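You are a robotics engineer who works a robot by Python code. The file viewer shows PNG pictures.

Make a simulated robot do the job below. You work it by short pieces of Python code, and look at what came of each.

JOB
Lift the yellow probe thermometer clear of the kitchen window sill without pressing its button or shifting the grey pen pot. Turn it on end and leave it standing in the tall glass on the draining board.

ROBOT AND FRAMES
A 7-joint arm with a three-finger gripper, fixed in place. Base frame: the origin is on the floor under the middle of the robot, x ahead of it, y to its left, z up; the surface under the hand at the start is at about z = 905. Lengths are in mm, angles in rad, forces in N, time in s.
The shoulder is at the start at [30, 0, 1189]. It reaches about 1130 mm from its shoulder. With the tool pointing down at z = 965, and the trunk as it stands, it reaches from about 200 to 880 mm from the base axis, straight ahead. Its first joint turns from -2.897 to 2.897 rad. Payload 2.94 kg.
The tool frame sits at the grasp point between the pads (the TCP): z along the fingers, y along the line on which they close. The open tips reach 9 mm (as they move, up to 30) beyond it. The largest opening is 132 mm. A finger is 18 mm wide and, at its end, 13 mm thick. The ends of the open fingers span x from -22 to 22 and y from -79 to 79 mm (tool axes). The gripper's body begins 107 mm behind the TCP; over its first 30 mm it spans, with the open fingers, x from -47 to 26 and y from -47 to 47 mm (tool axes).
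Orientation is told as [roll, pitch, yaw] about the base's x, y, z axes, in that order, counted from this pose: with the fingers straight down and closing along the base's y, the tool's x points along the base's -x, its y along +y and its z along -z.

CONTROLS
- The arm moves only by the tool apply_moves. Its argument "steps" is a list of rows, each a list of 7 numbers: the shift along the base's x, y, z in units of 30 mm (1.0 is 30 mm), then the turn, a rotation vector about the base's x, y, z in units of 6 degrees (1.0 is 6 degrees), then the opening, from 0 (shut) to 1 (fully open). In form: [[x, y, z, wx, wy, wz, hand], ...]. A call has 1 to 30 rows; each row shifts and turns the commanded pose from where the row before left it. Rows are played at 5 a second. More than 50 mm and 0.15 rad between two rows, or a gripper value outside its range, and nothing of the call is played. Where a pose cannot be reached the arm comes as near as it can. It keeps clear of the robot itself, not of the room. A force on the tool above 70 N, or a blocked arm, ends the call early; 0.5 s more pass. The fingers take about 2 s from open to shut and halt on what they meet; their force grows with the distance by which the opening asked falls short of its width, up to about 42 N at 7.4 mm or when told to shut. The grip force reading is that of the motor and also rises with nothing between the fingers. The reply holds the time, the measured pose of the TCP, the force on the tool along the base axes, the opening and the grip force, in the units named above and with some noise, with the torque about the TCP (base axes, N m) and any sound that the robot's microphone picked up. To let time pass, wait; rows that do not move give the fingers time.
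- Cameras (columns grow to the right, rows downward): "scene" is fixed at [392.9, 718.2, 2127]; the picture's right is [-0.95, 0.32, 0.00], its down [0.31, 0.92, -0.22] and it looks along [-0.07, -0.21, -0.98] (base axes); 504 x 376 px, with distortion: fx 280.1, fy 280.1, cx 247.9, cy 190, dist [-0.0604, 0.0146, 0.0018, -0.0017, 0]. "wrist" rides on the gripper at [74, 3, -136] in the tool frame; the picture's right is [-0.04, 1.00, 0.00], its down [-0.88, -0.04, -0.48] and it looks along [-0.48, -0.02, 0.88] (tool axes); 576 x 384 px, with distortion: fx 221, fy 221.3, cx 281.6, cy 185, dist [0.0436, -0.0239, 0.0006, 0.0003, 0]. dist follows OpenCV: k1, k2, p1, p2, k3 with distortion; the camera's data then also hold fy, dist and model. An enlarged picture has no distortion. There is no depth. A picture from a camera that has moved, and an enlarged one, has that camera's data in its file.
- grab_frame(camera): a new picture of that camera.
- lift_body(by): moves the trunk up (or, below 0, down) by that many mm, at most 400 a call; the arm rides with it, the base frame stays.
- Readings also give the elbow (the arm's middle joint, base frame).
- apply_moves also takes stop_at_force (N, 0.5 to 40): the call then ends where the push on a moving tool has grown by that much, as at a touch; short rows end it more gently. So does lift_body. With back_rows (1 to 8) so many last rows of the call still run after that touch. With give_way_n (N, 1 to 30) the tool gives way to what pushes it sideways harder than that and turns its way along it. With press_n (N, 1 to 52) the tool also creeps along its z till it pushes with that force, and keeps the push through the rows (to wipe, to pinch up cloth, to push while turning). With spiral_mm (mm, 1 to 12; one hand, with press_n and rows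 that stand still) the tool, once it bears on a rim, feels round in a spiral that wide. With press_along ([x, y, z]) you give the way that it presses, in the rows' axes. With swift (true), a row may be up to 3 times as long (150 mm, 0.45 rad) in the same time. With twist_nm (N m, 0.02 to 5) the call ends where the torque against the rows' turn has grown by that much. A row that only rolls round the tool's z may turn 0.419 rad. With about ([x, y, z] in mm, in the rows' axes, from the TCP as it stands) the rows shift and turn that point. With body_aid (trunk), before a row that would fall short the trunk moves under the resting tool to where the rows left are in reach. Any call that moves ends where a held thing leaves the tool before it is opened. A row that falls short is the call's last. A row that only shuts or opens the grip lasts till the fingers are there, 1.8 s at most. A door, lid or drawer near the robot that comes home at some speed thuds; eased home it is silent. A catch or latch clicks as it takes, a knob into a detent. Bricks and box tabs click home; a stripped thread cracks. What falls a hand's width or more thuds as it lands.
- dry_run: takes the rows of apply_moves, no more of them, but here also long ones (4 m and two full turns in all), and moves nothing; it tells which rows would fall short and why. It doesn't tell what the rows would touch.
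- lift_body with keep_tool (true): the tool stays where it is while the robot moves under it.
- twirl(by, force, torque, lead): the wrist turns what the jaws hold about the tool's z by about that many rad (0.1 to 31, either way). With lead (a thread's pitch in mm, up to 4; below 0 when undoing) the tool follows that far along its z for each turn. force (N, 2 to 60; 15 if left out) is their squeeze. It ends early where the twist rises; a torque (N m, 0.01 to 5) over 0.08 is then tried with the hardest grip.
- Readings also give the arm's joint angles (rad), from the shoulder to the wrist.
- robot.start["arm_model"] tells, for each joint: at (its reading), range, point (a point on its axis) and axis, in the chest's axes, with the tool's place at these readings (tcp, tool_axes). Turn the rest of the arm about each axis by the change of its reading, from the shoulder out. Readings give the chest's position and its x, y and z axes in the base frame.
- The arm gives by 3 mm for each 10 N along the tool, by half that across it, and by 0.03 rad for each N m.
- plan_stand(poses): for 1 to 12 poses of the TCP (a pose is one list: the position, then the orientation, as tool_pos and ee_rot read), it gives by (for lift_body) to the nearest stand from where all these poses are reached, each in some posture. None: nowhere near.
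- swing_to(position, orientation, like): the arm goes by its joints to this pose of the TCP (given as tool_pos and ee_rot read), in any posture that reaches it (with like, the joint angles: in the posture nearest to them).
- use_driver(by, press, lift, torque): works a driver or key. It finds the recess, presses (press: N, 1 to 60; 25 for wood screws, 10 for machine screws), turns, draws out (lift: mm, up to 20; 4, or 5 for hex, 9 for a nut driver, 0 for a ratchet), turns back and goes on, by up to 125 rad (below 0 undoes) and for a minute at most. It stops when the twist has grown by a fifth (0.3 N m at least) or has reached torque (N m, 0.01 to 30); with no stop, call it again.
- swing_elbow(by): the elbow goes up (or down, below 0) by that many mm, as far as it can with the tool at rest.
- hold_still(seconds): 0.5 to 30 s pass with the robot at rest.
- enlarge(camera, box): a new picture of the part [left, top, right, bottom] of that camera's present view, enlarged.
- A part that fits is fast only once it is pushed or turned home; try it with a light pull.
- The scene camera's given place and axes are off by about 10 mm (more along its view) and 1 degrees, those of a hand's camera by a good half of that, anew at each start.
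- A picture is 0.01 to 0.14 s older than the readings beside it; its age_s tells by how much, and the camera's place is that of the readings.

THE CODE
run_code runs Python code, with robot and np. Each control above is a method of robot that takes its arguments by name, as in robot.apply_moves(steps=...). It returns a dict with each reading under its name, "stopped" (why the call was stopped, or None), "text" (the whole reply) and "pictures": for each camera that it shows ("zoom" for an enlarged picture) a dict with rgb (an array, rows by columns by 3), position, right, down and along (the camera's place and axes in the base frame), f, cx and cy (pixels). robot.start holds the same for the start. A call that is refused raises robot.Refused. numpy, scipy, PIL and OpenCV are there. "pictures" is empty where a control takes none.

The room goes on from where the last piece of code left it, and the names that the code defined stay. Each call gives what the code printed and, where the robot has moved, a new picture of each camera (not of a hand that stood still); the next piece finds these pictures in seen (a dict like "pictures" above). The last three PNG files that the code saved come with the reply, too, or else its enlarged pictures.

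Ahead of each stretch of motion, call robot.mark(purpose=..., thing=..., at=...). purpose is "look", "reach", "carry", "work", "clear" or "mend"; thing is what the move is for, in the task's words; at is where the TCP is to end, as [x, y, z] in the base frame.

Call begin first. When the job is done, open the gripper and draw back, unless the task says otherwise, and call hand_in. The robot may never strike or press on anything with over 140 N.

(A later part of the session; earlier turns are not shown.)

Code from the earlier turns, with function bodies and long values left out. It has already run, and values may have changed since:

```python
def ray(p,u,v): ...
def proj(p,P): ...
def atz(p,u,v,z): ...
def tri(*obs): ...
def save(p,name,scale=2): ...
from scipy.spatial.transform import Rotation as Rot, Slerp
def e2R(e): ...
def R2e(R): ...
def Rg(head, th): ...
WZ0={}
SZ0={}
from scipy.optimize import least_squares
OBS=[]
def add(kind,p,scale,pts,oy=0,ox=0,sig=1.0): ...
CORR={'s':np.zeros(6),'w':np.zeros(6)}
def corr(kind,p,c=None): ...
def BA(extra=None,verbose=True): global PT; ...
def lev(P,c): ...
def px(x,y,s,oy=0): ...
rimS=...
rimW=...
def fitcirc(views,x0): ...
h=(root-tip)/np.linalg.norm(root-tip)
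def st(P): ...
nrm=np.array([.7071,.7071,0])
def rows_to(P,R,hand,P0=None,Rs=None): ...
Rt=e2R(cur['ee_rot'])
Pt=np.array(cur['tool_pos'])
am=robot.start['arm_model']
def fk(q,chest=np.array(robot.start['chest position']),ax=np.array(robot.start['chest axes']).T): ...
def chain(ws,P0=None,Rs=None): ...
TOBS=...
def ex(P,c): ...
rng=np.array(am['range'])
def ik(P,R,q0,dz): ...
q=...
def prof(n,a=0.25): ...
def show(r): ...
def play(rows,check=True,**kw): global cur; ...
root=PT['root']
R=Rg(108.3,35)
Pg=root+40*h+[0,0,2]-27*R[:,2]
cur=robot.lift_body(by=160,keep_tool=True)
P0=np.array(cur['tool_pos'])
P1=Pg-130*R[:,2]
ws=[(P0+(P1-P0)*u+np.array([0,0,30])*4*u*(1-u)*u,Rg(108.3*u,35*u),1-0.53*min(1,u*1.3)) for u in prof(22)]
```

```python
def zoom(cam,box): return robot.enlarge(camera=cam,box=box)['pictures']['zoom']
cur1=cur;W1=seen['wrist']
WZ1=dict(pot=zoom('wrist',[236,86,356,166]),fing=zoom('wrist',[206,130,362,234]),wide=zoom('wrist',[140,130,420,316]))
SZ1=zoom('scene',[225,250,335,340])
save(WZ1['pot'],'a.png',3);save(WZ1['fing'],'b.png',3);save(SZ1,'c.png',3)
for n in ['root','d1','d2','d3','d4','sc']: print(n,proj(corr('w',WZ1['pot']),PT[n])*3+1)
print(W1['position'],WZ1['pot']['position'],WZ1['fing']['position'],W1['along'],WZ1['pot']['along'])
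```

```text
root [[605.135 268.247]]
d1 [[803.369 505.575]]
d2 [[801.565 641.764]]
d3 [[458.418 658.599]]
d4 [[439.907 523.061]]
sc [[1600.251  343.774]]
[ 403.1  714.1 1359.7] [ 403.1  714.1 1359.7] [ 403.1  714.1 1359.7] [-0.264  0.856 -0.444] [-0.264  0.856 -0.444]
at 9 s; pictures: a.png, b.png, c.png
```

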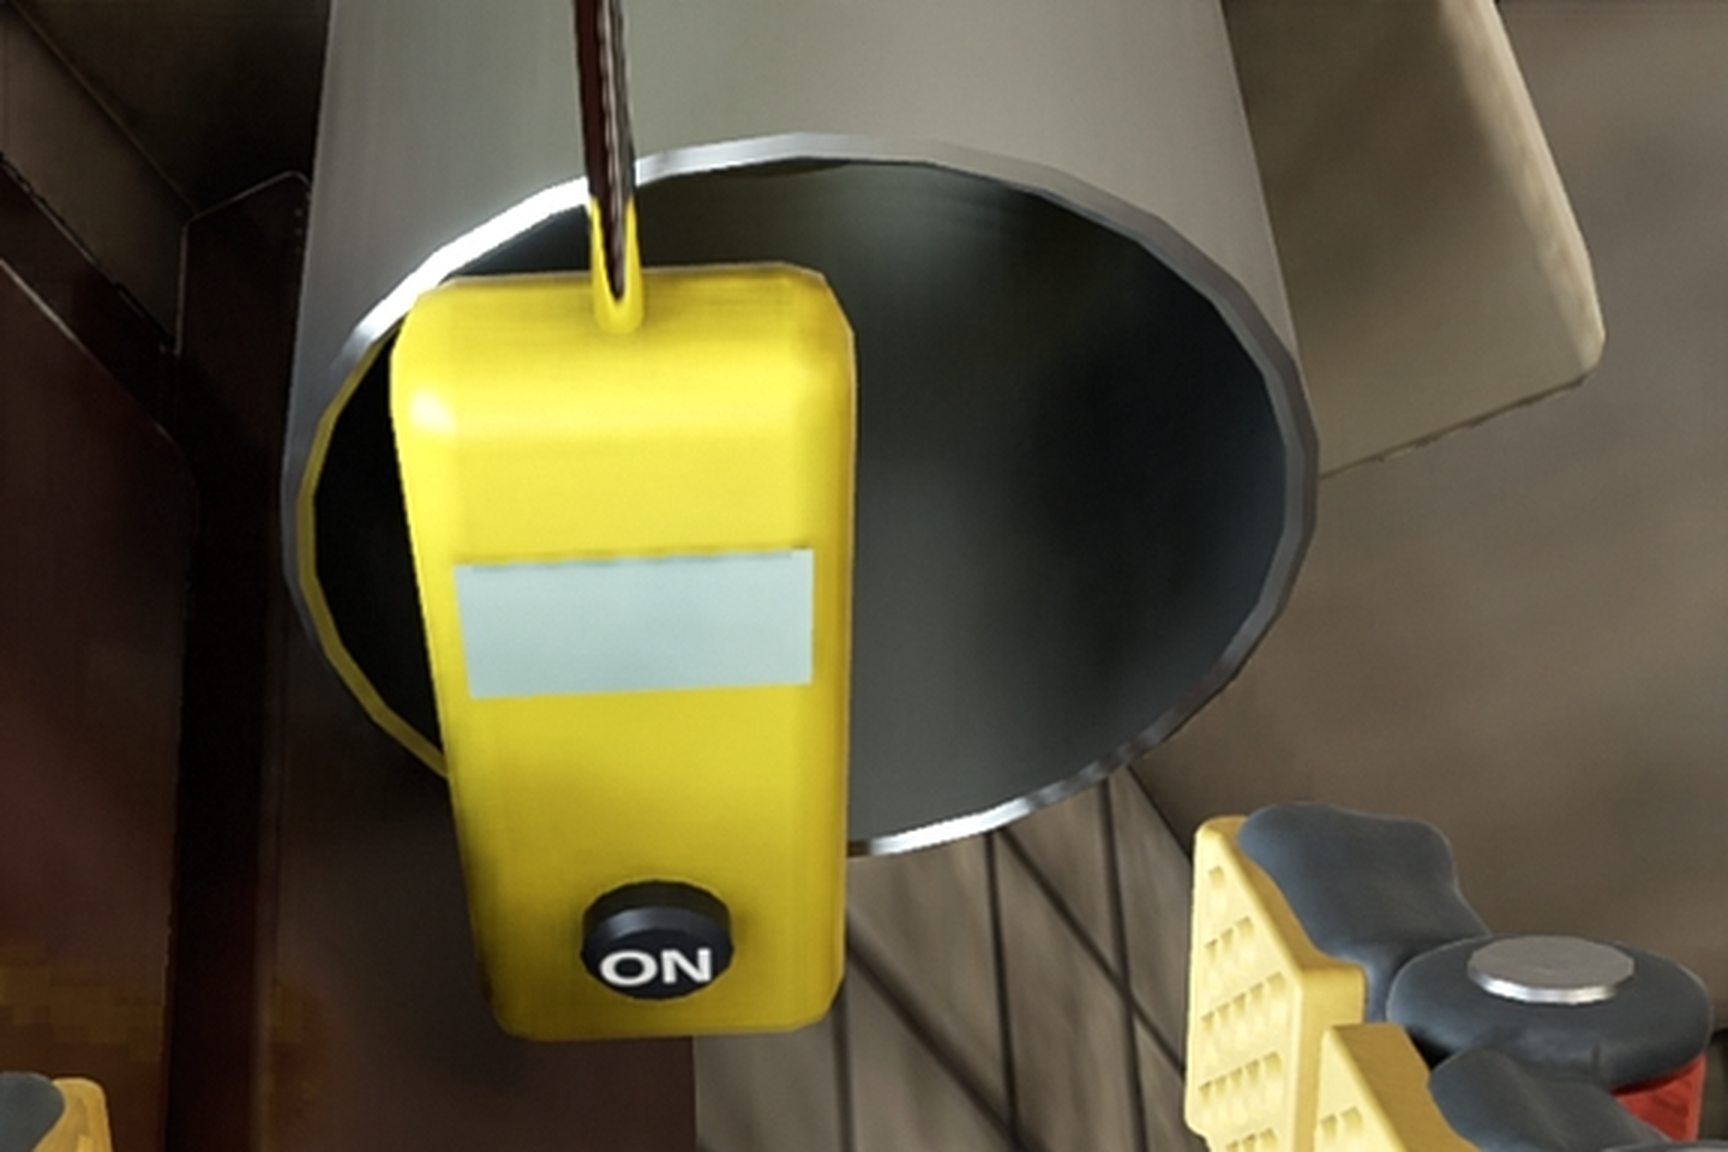

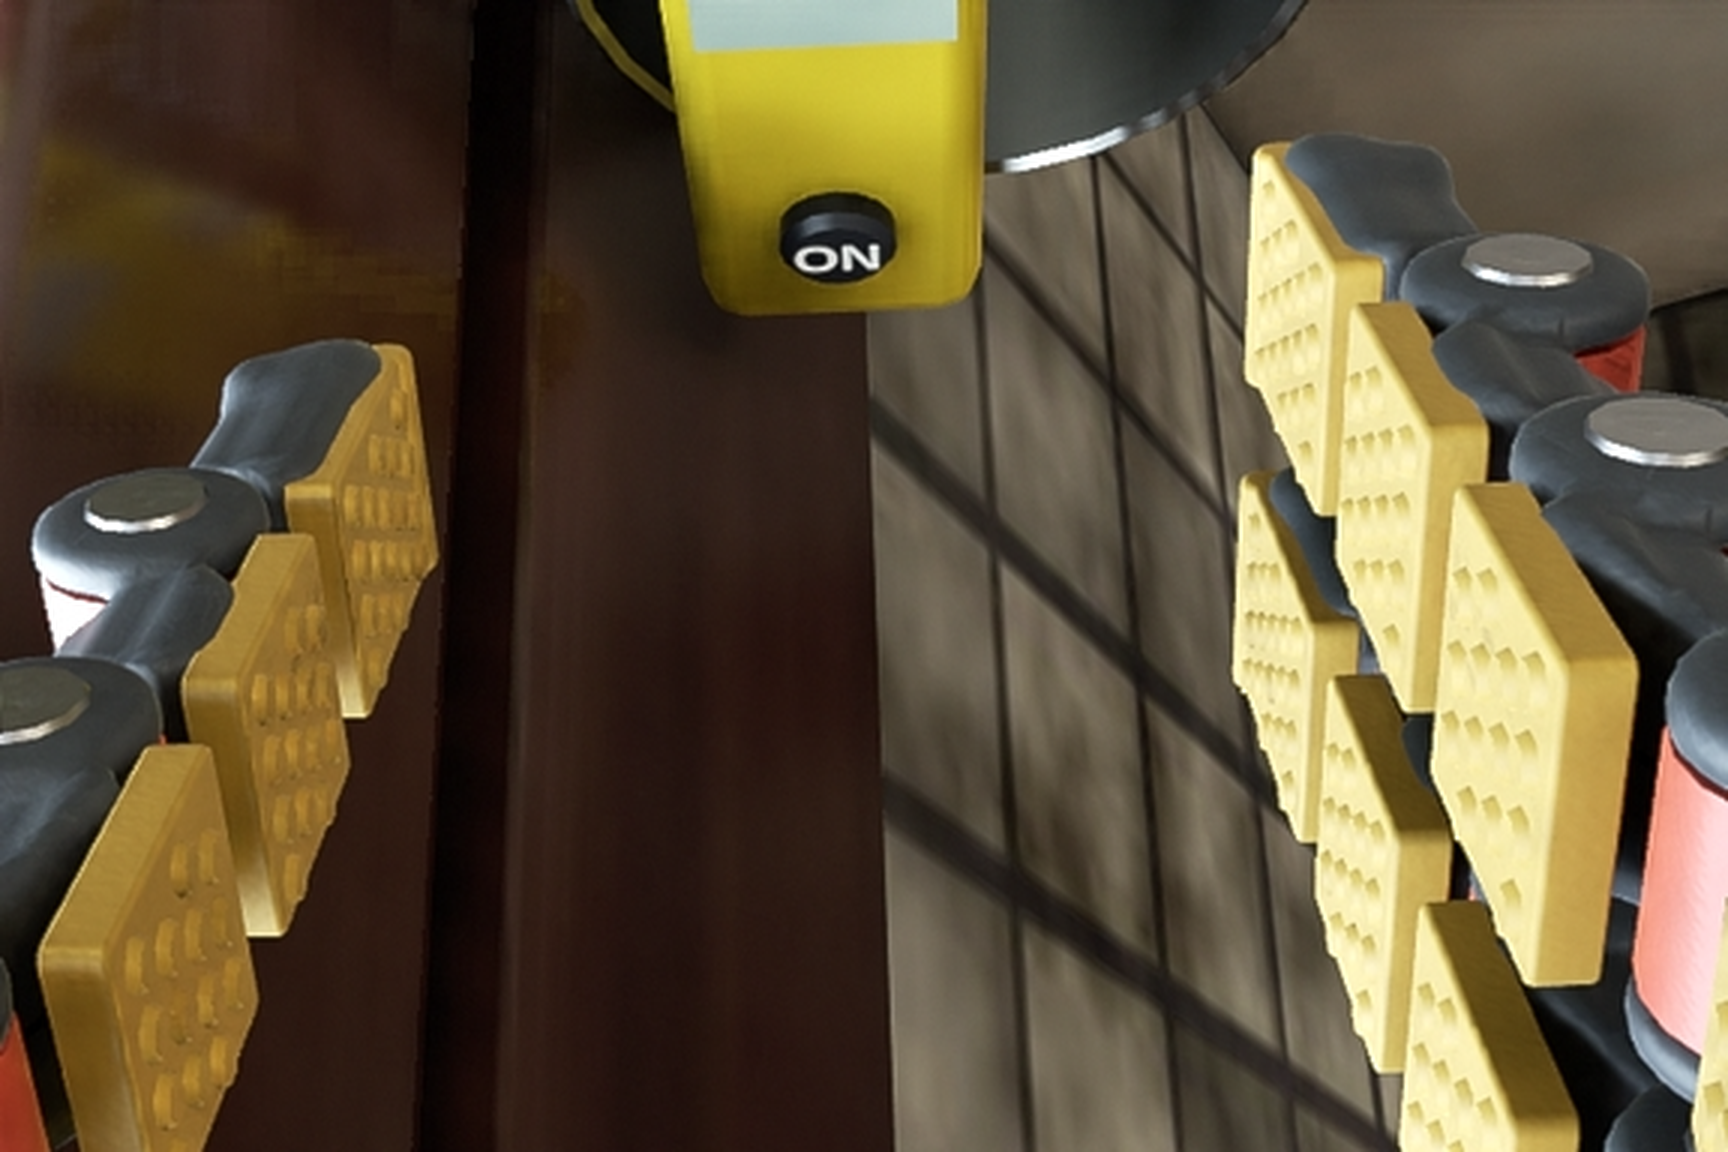

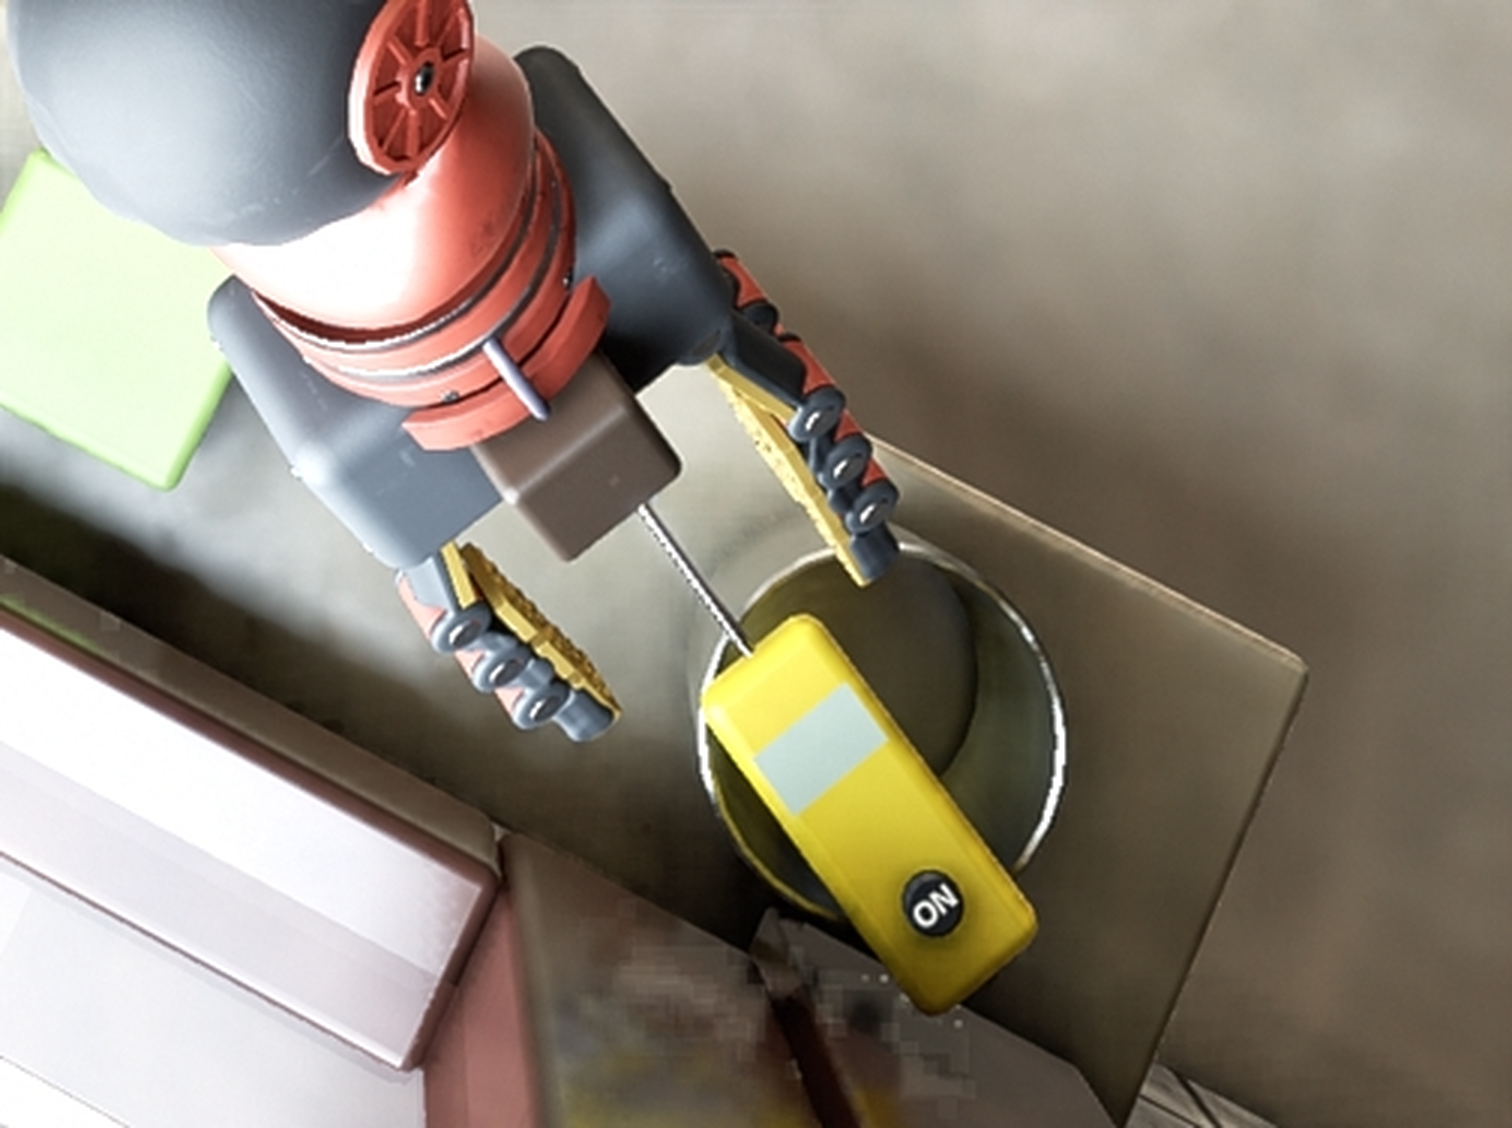

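```python
add('w',WZ1['pot'],3,dict(d1=(813,548),d2=(811,682),d3=(472,699),d4=(454,566),root=(619,316)))
add('w',WZ1['pot'],3,dict(sc=(1603,365)),sig=3)
def tipz(p,c_,q,uv):
    Rt_=e2R(c_['ee_rot']);o,d=ray(corr('w',p),*uv);o=Rt_.T@(o-np.array(c_['tool_pos']));d=Rt_.T@d
    return o+d*(q-o[0])/d[0]
F1=[(9,(412,345)),(-9,(439,562)),(22,(1253,144)),(4,(1246,386)),(-4,(1239,473)),(-22,(1233,683))]
for x,uv in F1: print(tipz(WZ1['fing'],cur1,x,px(*uv,3)))
BA(ex)
for x,uv in F1: print(tipz(WZ1['fing'],cur1,x,px(*uv,3)))
R1=e2R(cur1['ee_rot']);Pc1=np.array(cur1['tool_pos'])
for q in [[-22,31.3,26],[-9,-31.3,26]]: print(proj(corr('s',SZ1),Pc1+R1@q)*3+1)
```

```text
[  9.    -30.911  27.696]
[ -9.    -31.119  27.916]
[22.    30.05  26.425]
[ 4.    30.068 25.674]
[-4.    30.12  27.805]
[-22.     30.176  27.355]
cost 5.825464936636448 {'s': array([  1.405, -10.17 ,  -5.911,  -0.173,  -0.531,  -0.195]), 'w': array([-0.409, -0.329, -6.773,  0.322,  0.13 , -0.224])} [4.561 4.319 4.207 0.223 0.251 0.243 0.759 0.777 1.166 0.191 0.168 0.229]
b1 [283.6 313.4 907.3] [2.2 2.  2.8] [0.4, 0.6]
d1 [ 326.1  909.7 1168.6] [0.8 2.2 2.1] [0.2, 0.2, 0.1]
d2 [ 320.6  926.3 1168.9] [0.8 2.2 2.1] [0.1, 0.1, 0.1]
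d3 [ 350.4  936.4 1169.1] [0.8 2.5 2.2] [0.3, 0.6, 0.1]
d4 [ 356.1  919.4 1169.1] [0.8 2.4 2.2] [0.2, 0.2, 0.1]
gtop [ 444.3  258.5 1062.4] [2.8 2.3 3.1] [0.1, 0.2]
n1 [ 579.4  611.2 1062.8] [2.1 2.  2.4] [0.4, 0.4]
n2 [ 509.8  681.2 1062.7] [1.6 1.8 2.4] [0.7, 0.7]
n3 [ 561.6  733.4 1062.8] [1.7 2.2 2.5] [0.6, 0.6]
n4 [ 631.9  663.5 1062.9] [2.2 2.3 2.5] [0.4, 0.3]
root [ 347.3  896.7 1159.5] [0.7 2.2 2.2] [0.2, 0.3, 0.3]
sc [ 186.7  974.3 1049.6] [1.6 2.5 3.4] [0.3, 0.2, 0.7]
spdot [649.4 409.7 938.3] [3.2 2.3 3.3] [0.4, 0.3]
[  9.    -31.282  28.105]
[ -9.    -31.361  28.023]
[22.    30.261 27.693]
[ 4.    30.255 26.307]
[-4.   30.32 28.26]
[-22.     30.402  27.48 ]
[[862.51 585.85]]
[[623.073 710.317]]
at 9 s; pictures: none, as the robot has not moved
```

```python
Wp1=corr('w',WZ1['pot']);Sp=corr('s',SZ0['pot']);Wp=corr('w',WZ0['pot'])
rimW1=[(810,147),(950,155),(1080,190),(1220,290),(1285,380),(1300,470),(1275,600),(1200,710),(1080,790),(950,835),(400,735),(320,630),(297,520),(335,380),(450,260),(560,197),(700,160)]
pot,e=fitcirc([(Sp,[px(*q,3) for q in rimS]),(Wp,[px(*q,3) for q in rimW]),(Wp1,[px(*q,3) for q in rimW1])],[320,930,1145,46]);print('pot',pot,e)
root=PT['root'];tip=atz(Sp,*px(199,84,3),root[2]);h=(root-tip)/np.linalg.norm(root-tip);t=np.array([h[1],-h[0],0]);HEAD=np.degrees(np.arctan2(h[1],h[0]));print(HEAD,np.linalg.norm(root-tip),st(pot))
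for n in ['d1','d2','d3','d4']: print(n,st(PT[n]))
for q in [(392,400),(445,770),(482,970),(857,380),(850,700),(844,960)]: print(st(atz(Wp1,*px(*q,3),root[2]+4)))
for q in [(582,907),(985,1118),(240,808),(550,963)]:
    P=atz(Sp,*px(*q,3),1050);print('casing',P@nrm,st(P))
R=Rg(HEAD,33)
Pg=root+40*h+[0,0,1.5]-29.5*R[:,2]
for n,q in dict(th_lo=[9,-20,29.5],th_hi=[-9,-20,29.5],f1lo=[22,20,29.5],f1hi=[4,20,29.5],f2lo=[-4,20,29.5],th_out=[-10,-45,28],kn=[-11,-52,5],kn2=[-11,-56,-40],body=[-47,-50,-107],cam=[95,0,-120],f1out=[22,45,28]).items():
    P=Pg+R@q;print(n,st(P),round(P@nrm))
print(Pg,robot.dry_run(steps=chain([(Pg-60*R[:,2],R,.45),(Pg-30*R[:,2],R,.45),(Pg,R,.45),(Pg+[0,0,20],R,.45),(Pg+[0,-10,50],R,.45)]))['text'])
```

```text
pot [ 320.17   928.965 1150.776   48.321] 0.9124068089779271
108.57868955738995 119.75116092547827 [ 39.2 -15.4  -8.7]
d1 [ 19.1 -16.    9.1]
d2 [ 36.6 -15.9   9.4]
d3 [36.6 15.6  9.6]
d4 [18.7 15.6  9.6]
[ 4.4 19.5  4. ]
[53.9 19.7  4. ]
[88.2 19.   4. ]
[  4.6 -19.8   4. ]
[ 46.1 -19.9   4. ]
[ 89.2 -20.    4. ]
casing 952.596850008854 [  80.    41.8 -109.5]
casing 951.9121872556 [ 167.4   -2.5 -109.5]
casing 968.2929043632641 [  17.6   90.3 -109.5]
casing 966.2761134463419 [  84.7   54.7 -109.5]
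th_lo [32.5 20.  -3.4] 912
th_hi [47.5 20.   6.4] 919
f1lo [ 21.5 -20.  -10.5] 871
f1hi [ 36.6 -20.   -0.7] 878
f2lo [ 43.4 -20.    3.7] 881
th_out [47.6 45.   8.2] 941
kn [35.9 52.  28. ] 942
kn2 [11.4 56.  65.8] 935
body [  5.1  50.  141.6] 927
cam [-121.1    0.    75.1] 826
f1out [ 20.7 -45.   -9.2] 849
[ 339.676  919.376 1185.733] every row is in reach
at 9 s; pictures: scene, wrist
```

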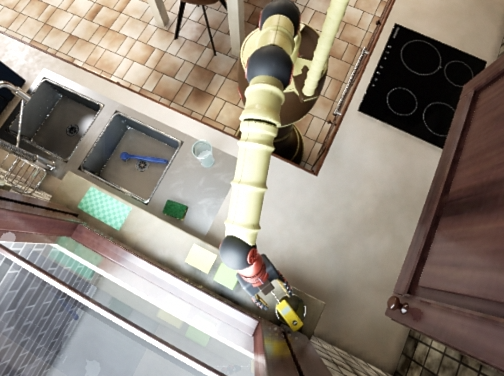

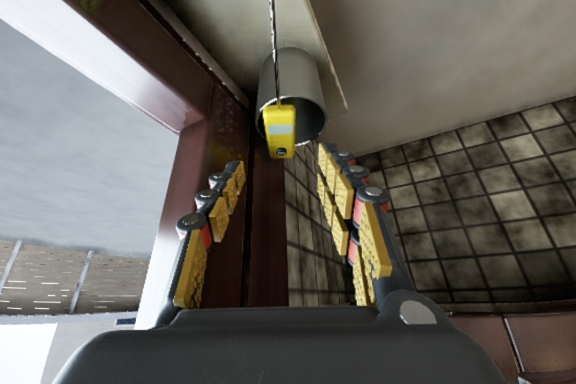

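```python
def line(P1,R1,hand1,n,hand0=None,a=0.3,P0=None,Rs=None):
    P0=np.array(cur['tool_pos']) if P0 is None else P0;Rs=e2R(cur['ee_rot']) if Rs is None else Rs
    hand0=hand1 if hand0 is None else hand0
    rv=Rot.from_matrix(R1@Rs.T).as_rotvec()
    return [(P0+(P1-P0)*u,Rot.from_rotvec(rv*u).as_matrix()@Rs,hand0+(hand1-hand0)*u) for u in prof(n,a)]
TH=32;R=Rg(HEAD,TH);Pg=root+40*h-29.5*R[:,2]
print(robot.dry_run(steps=chain([(Pg-30*R[:,2],R,.45),(Pg,R,.45),(Pg+3*h,R,.45),(Pg+[0,0,20],R,.45),(Pg+[0,-10,50],R,.45)]))['text'])
robot.mark(purpose='reach',thing='yellow probe thermometer',at=[float(x) for x in Pg])
play(chain(line(Pg-30*R[:,2],R,56/132,10)))
cur2=cur
WZ2=dict(pot=zoom('wrist',[204,100,384,220]))
SZ2=zoom('scene',[250,268,334,336])
save(WZ2['pot'],'a.png',3);save(SZ2,'c.png',3)
for n in ['root','d1','d2','d3','d4']: print(n,proj(corr('w',WZ2['pot']),PT[n])*3+1)
print(Pg-30*R[:,2],R2e(R))
```

```text
every row is in reach
max step 14.194550494718538 0.0078137032937749
{'stopped': None, 'clock': 11.0, 'tool_pos': [346.3, 905.9, 1209.6], 'ee_rot': [0.004, -0.56, 1.893], 'force': [-0.5, -0.1, -1.2], 'wrist_torque': [0.01, 0.02, -0.01], 'width': 56.5, 'finger_force': 0.1, 'joint angles': [-1.131, 1.124, 0.099, 0.531, 0.452, 1.004, -0.935], 'chest position': [5.1, 10.2, 1345.5]}
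joints allow a turn about the tool's z of: [3.84, -2.094]
root [[742.767 252.011]]
d1 [[930.678 473.528]]
d2 [[922.509 591.162]]
d3 [[597.634 605.963]]
d4 [[579.146 489.585]]
[ 344.602  904.719 1209.951] [ 0.    -0.559  1.895]
at 11 s; pictures: scene, wrist, a.png, c.png
```

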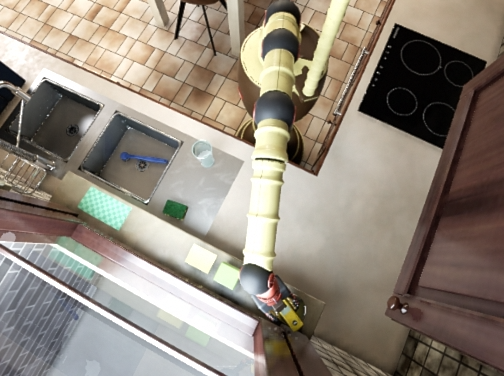

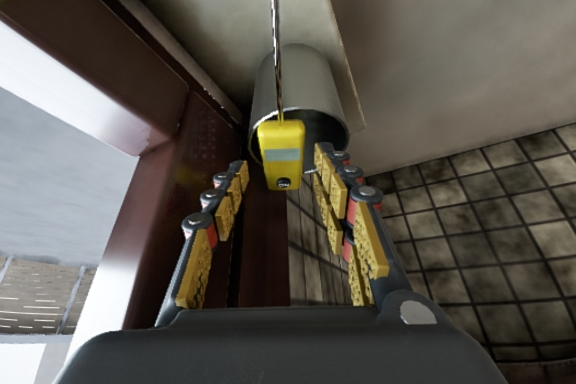

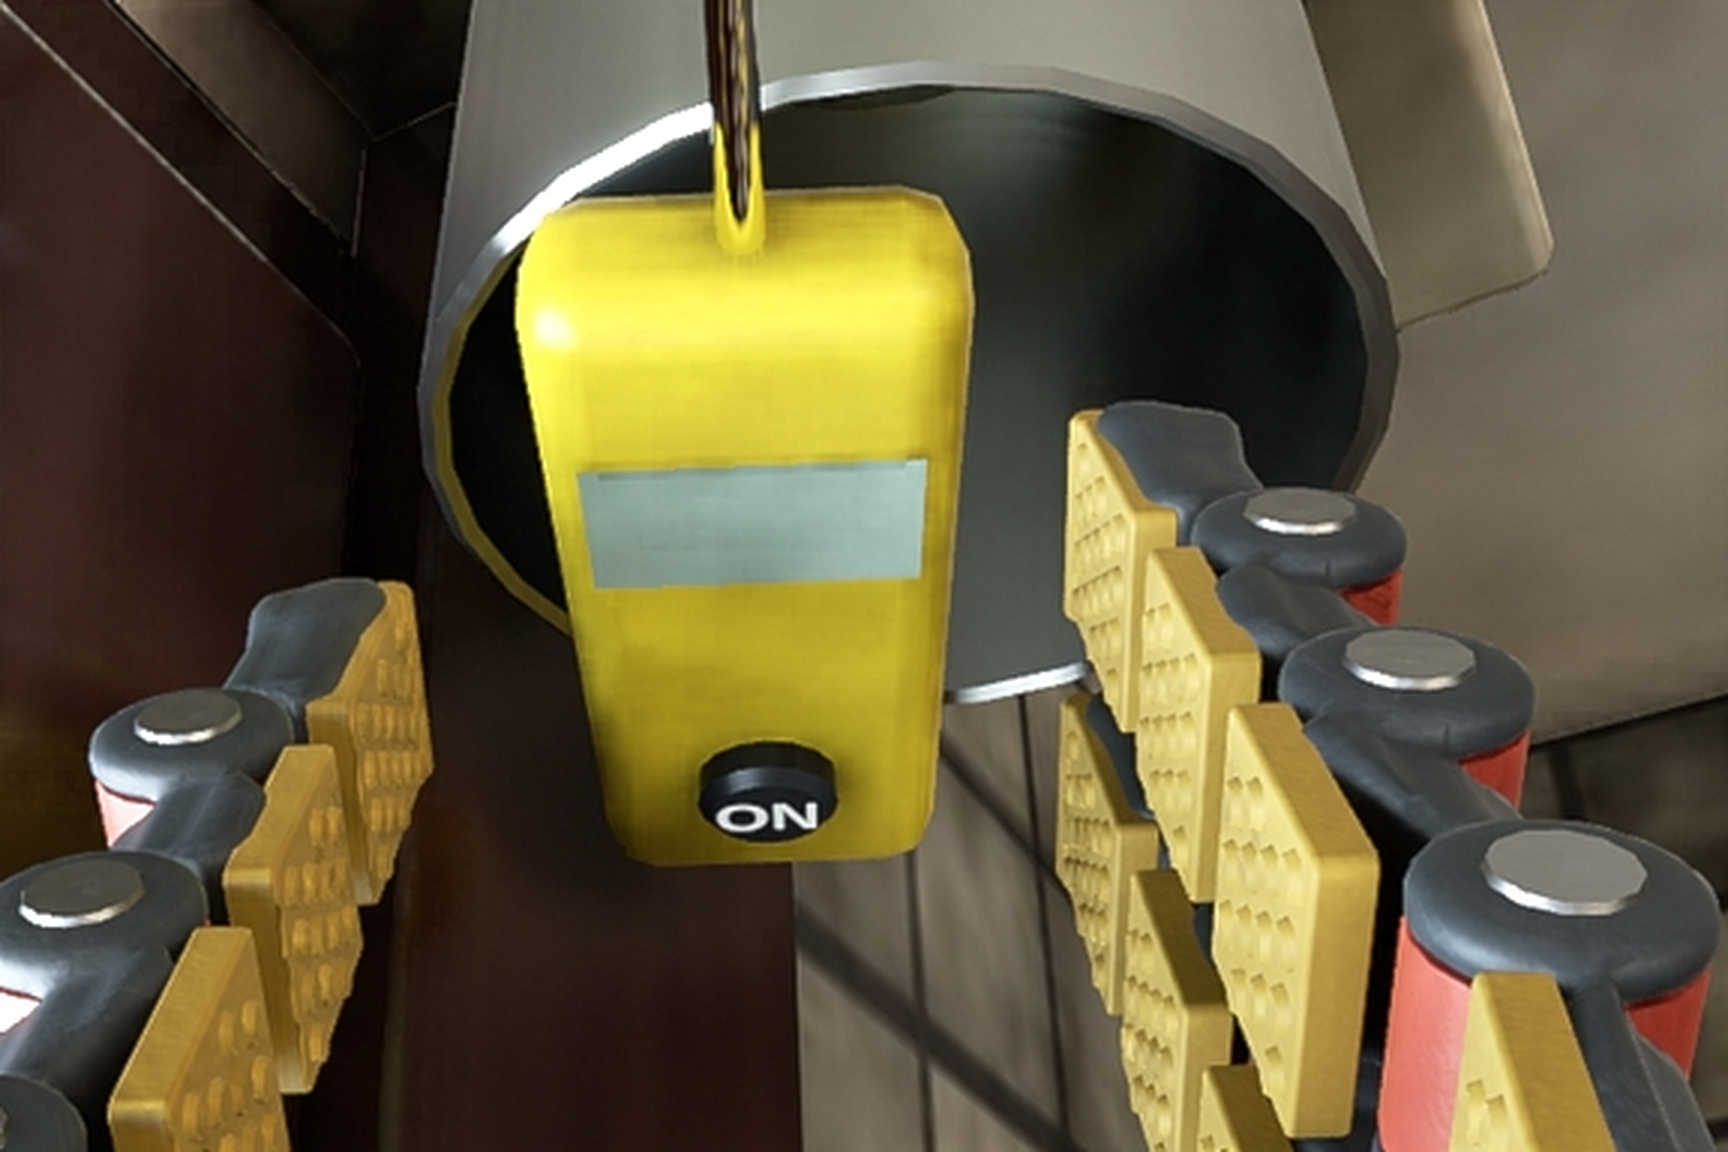

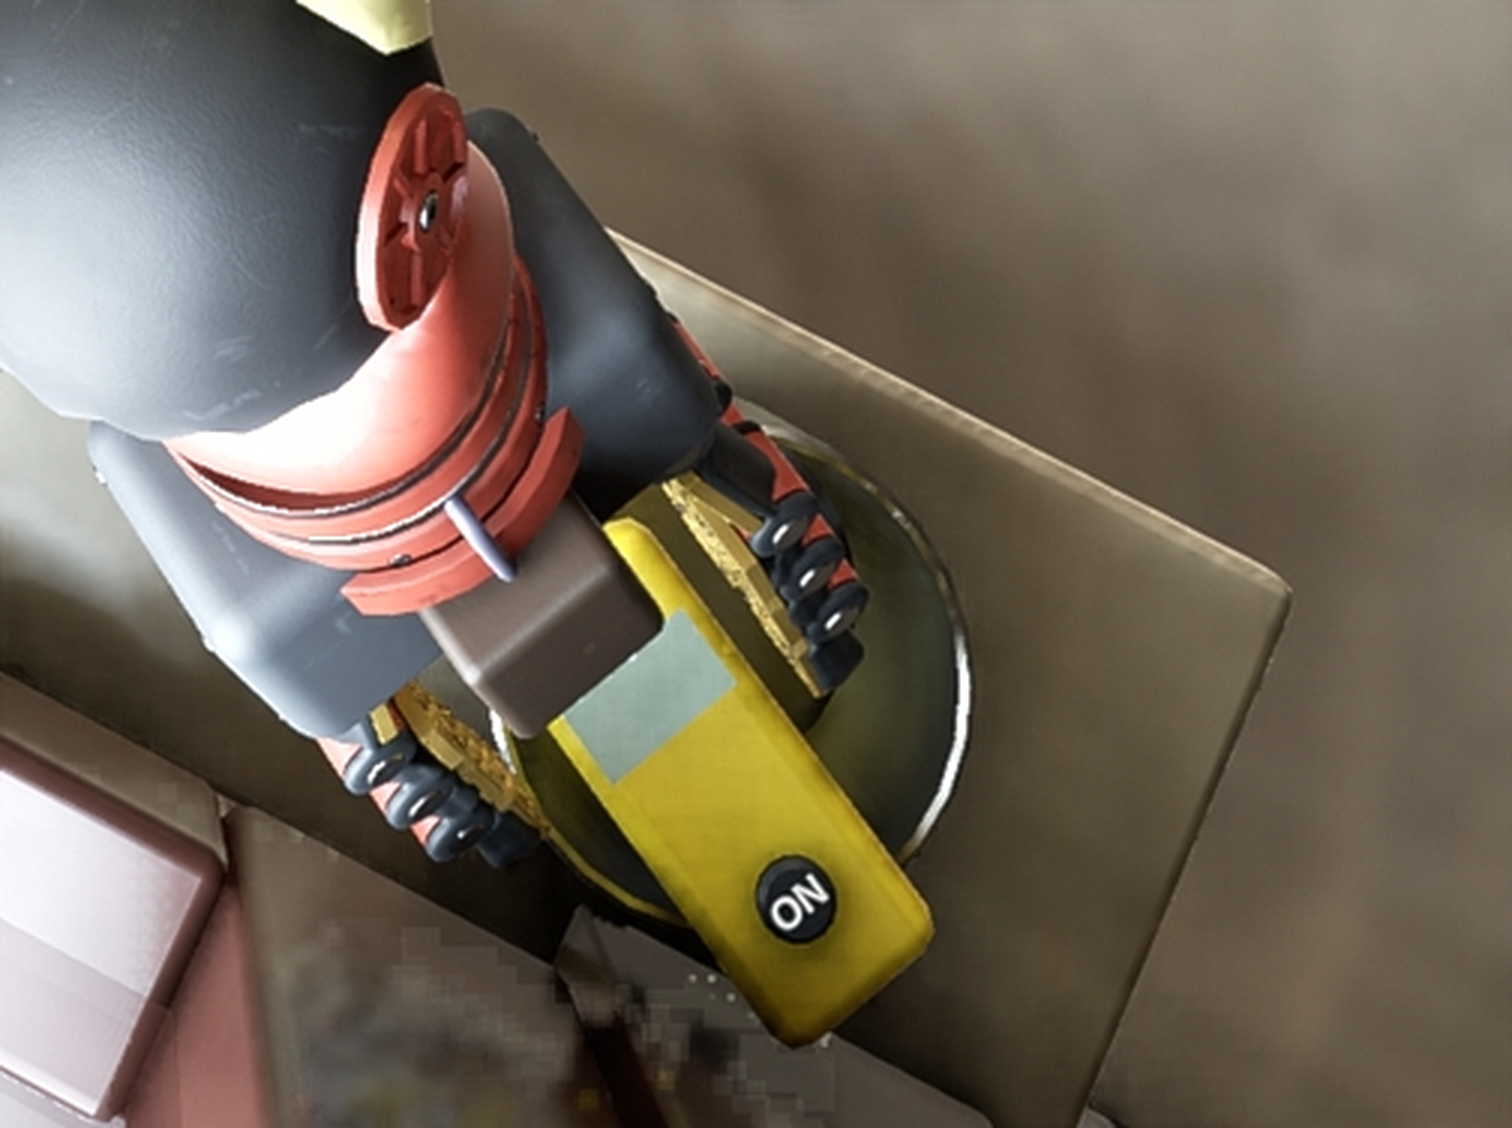

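```python
add('w',WZ2['pot'],3,dict(d1=(927,459),d2=(920,577),d3=(596,589),d4=(578,473),root=(741,238)))
BA(ex)
root=PT['root']
F2=[(9,(413,582)),(-9,(435,772)),(22,(1070,412)),(4,(1064,618)),(-4,(1061,695)),(-22,(1056,873))]
for x,uv in F2: print(tipz(WZ2['pot'],cur2,x,px(*uv,3)))
Wp2=corr('w',WZ2['pot']);Wp1=corr('w',WZ1['pot']);Sp=corr('s',SZ0['pot']);Wp=corr('w',WZ0['pot'])
rimW2=[(930,73),(1060,80),(1180,112),(1320,215),(1378,340),(1365,440),(1000,690),(490,568),(440,460),(440,360),(500,245),(600,163),(820,85)]
pot,e=fitcirc([(Sp,[px(*q,3) for q in rimS]),(Wp2,[px(*q,3) for q in rimW2]),(Wp1,[px(*q,3) for q in rimW1])],[320,930,1145,46]);print('pot',pot,e,st(pot))
R2=e2R(cur2['ee_rot'])
for n in ['root','d1','d2','d3','d4']: print(n,R2.T@(atz(Wp2,*[o[3:5] for o in OBS if o[1] is WZ2['pot'] and o[2]==n][0],PT[n][2])-cur2['tool_pos']))
print(st(cur2['tool_pos']))
```

```text
cost 10.484339636590006 {'s': array([-2.615, -6.427, -7.447,  0.051, -0.244, -0.116]), 'w': array([-0.052,  1.139, -7.269,  0.796, -0.03 , -0.248])} [4.367 4.    3.246 0.2   0.23  0.231 0.686 0.608 1.005 0.107 0.133 0.197]
b1 [280.4 312.1 906.5] [1.8 1.7 2.8] [0.2, 0.2]
d1 [ 326.   910.7 1165.9] [0.8 1.8 1.6] [0.1, 0.1, 0.5, 0.4]
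d2 [ 320.5  927.4 1166.2] [0.8 1.8 1.6] [0.1, 0.1, 0.5, 0.5]
d3 [ 350.6  937.7 1166.1] [0.8 2.1 1.6] [0.3, 0.5, 0.9, 0.7]
d4 [ 356.3  920.6 1166.1] [0.7 2.  1.6] [0.4, 0.3, 0.8, 0.5]
gtop [ 442.5  257.2 1060.7] [2.6 2.1 3. ] [0.1, 0.2]
n1 [ 579.   610.5 1058.4] [1.8 1.9 1.8] [0.3, 0.3]
n2 [ 509.5  681.  1058.4] [1.4 1.7 1.8] [0.6, 0.6]
n3 [ 561.3  733.2 1058.4] [1.5 2.  1.8] [0.5, 0.5]
n4 [ 631.6  662.8 1058.4] [1.9 2.1 1.8] [0.4, 0.4]
root [ 347.3  897.8 1156.6] [0.7 1.8 1.7] [0.2, 0.2, 0.7, 0.4]
sc [ 185.4  976.  1046.3] [1.5 2.2 2.7] [1.1, 0.2, 1.9]
spdot [648.  407.9 933.4] [2.9 2.1 2.9] [0.6, 0.5]
[  9.    -28.142  29.79 ]
[ -9.    -28.04   28.784]
[22.    28.579 29.67 ]
[ 4.    28.405 28.292]
[-4.    28.545 29.715]
[-22.     28.524  29.328]
pot [ 320.133  930.224 1147.721   48.503] 1.1750110131915292 [ 39.4 -15.4  -8.9]
root [35.084  1.504 40.587]
d1 [14.054 17.553 42.822]
d2 [-0.92  17.496 51.892]
d3 [ -0.912 -14.336  51.877]
d4 [ 14.126 -14.254  42.414]
[ 8.   1.6 53. ]
at 11 s; pictures: none, as the robot has not moved
```

```python
P2=np.array(cur2['tool_pos'])
for q in [[-22,28.2,29],[-9,-28.2,29]]: print(proj(corr('s',SZ2),P2+R2@q)*3+1)
Pg=P2+R2@np.array([0,1.4,31.5])
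robot.mark(purpose='reach',thing='yellow probe thermometer',at=[float(x) for x in Pg])
play(chain(line(Pg,R2,50/132,7,hand0=56/132)),stop_at_force=4)
cur3=cur;print(Pg)
WZ3=dict(pot=zoom('wrist',[204,100,384,220]))
SZ3=zoom('scene',[250,268,334,336])
save(WZ3['pot'],'a.png',3);save(SZ3,'c.png',3)
for n in ['root','d1','d2','d3','d4']: print(n,proj(corr('w',WZ3['pot']),PT[n])*3+1)
```

```text
[[820.339 702.151]]
[[555.716 833.547]]
max step 6.300504409322618 0.0
{'stopped': None, 'clock': 13.2, 'tool_pos': [339.4, 922.0, 1182.4], 'ee_rot': [0.007, -0.556, 1.895], 'force': [-0.2, -0.6, 0.2], 'wrist_torque': [-0.01, -0.01, 0.02], 'width': 49.2, 'finger_force': 0.1, 'joint angles': [-1.147, 1.257, 0.037, 0.422, 0.436, 1.037, -0.901], 'chest position': [5.0, 10.0, 1345.5]}
joints allow a turn about the tool's z of: [3.84, -2.094]
[ 339.555  921.285 1182.916]
root [[748.185 334.429]]
d1 [[965.596 586.853]]
d2 [[953.525 713.226]]
d3 [[579.703 727.648]]
d4 [[557.116 603.543]]
at 13 s; pictures: scene, wrist, a.png, c.png
```

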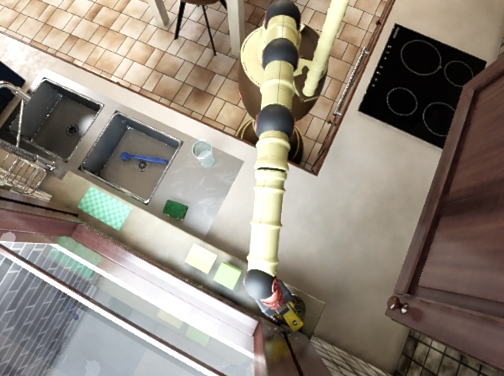

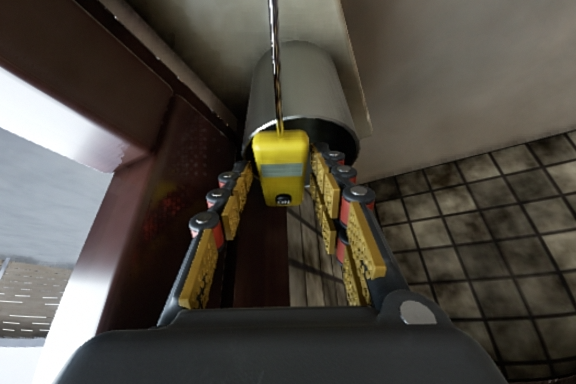

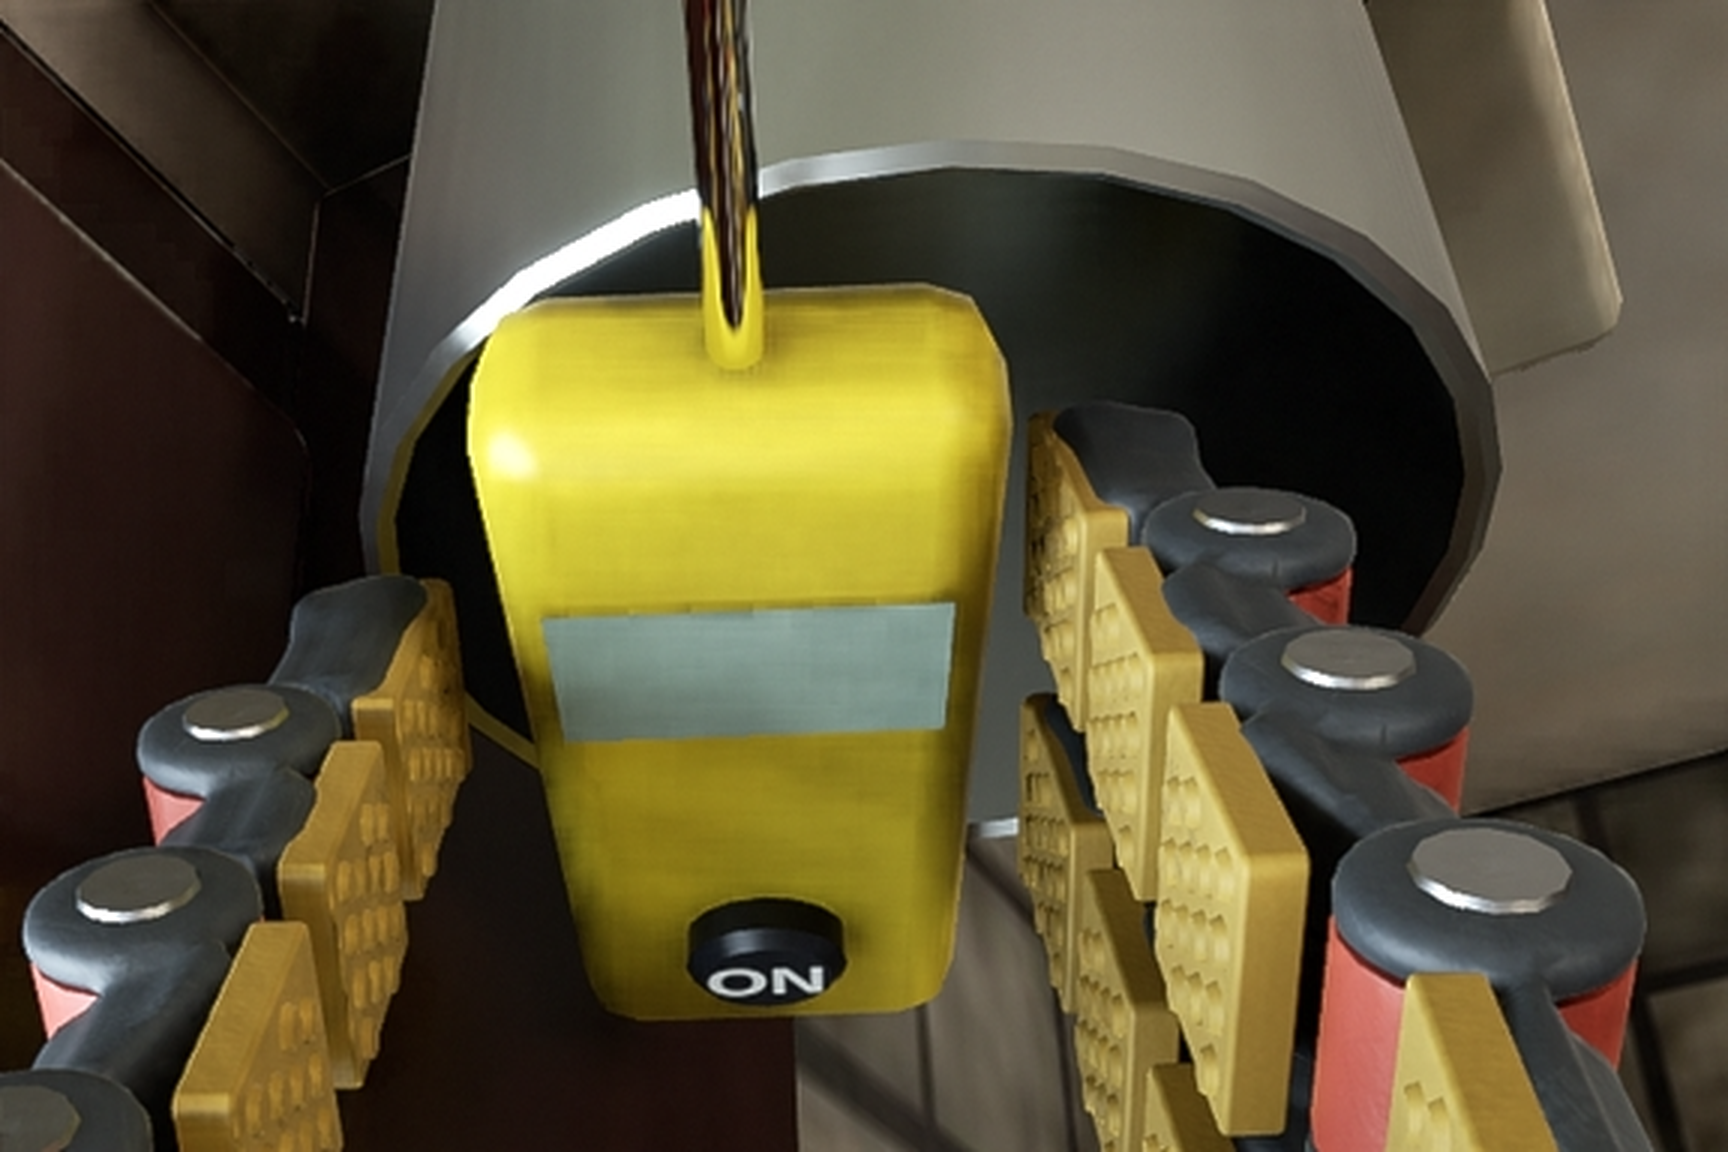

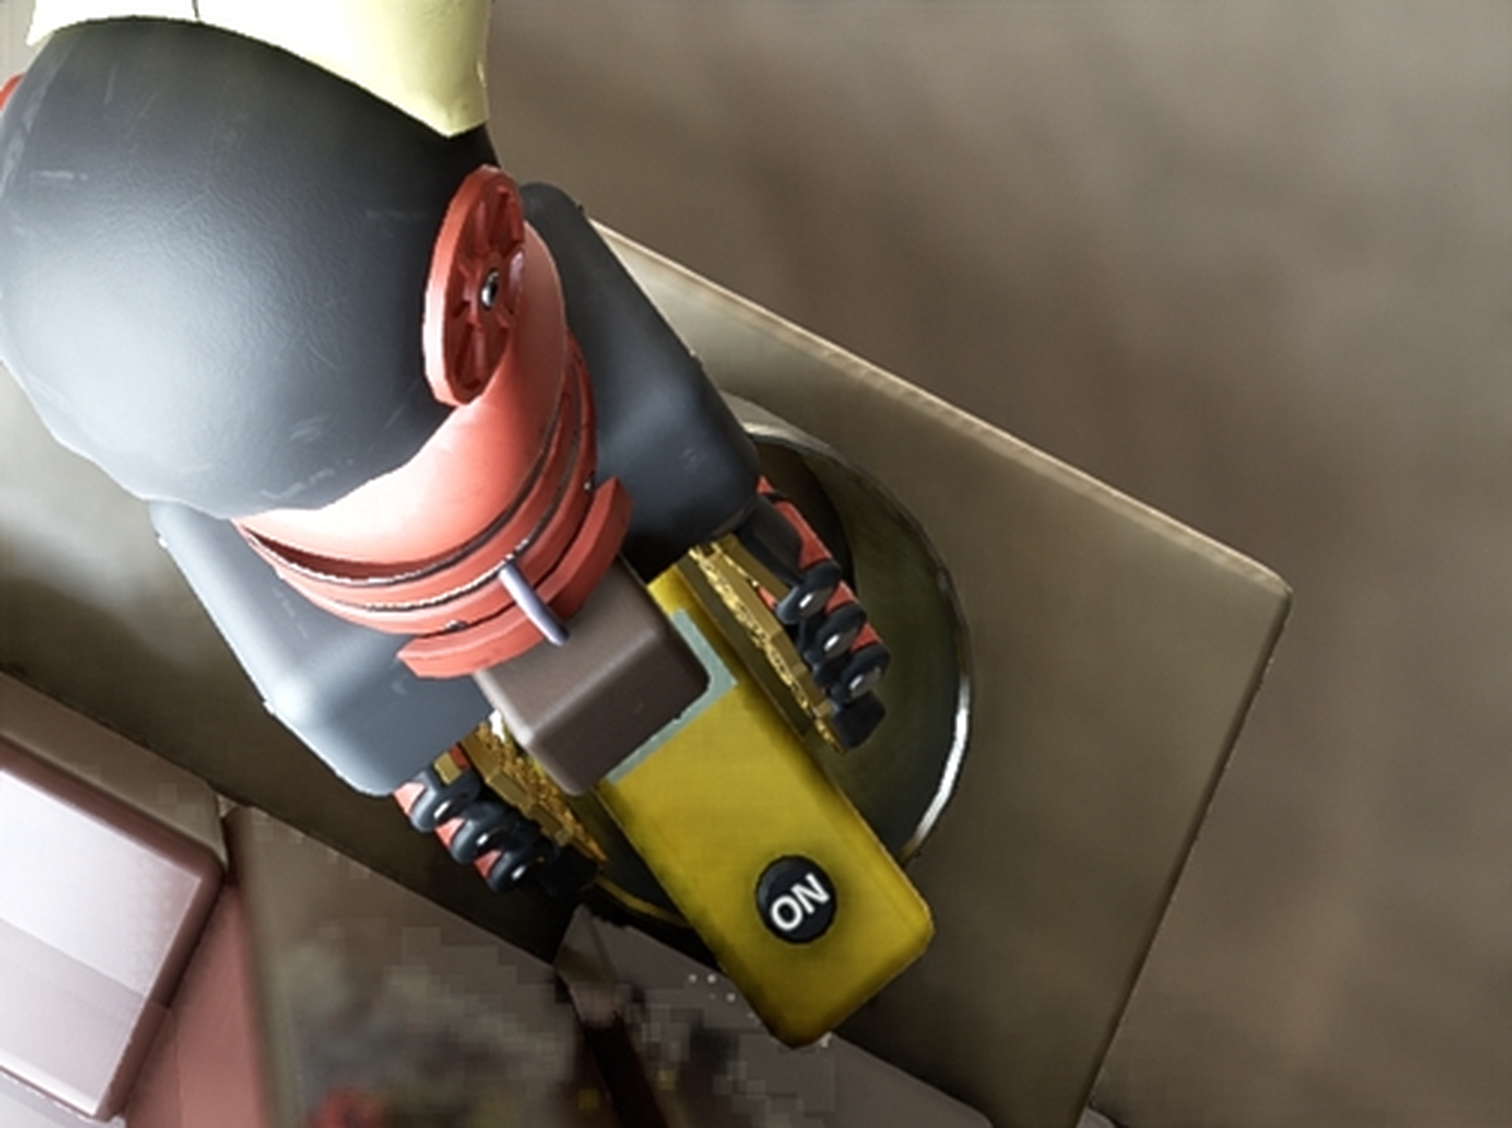

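```python
G=33/132
play([[0,0,0,0,0,0,G]]*2,check=False)
cur4=cur
WZ4=dict(pot=zoom('wrist',[204,100,384,220]))
save(WZ4['pot'],'a.png',3)
```

```text
max step 0.0 0.0
{'stopped': None, 'clock': 15.6, 'tool_pos': [337.3, 919.2, 1182.3], 'ee_rot': [0.005, -0.554, 1.896], 'force': [-0.1, -0.6, 0.6], 'wrist_torque': [0.01, 0.05, -0.01], 'width': 39.6, 'finger_force': 31.9, 'joint angles': [-1.147, 1.215, 0.068, 0.461, 0.44, 1.012, -0.913], 'chest position': [3.8, 9.8, 1345.3]}
mean force: [0.09, 0.31, 0.33]
joints allow a turn about the tool's z of: [3.84, -2.094]
at 16 s; pictures: scene, wrist, a.png
```

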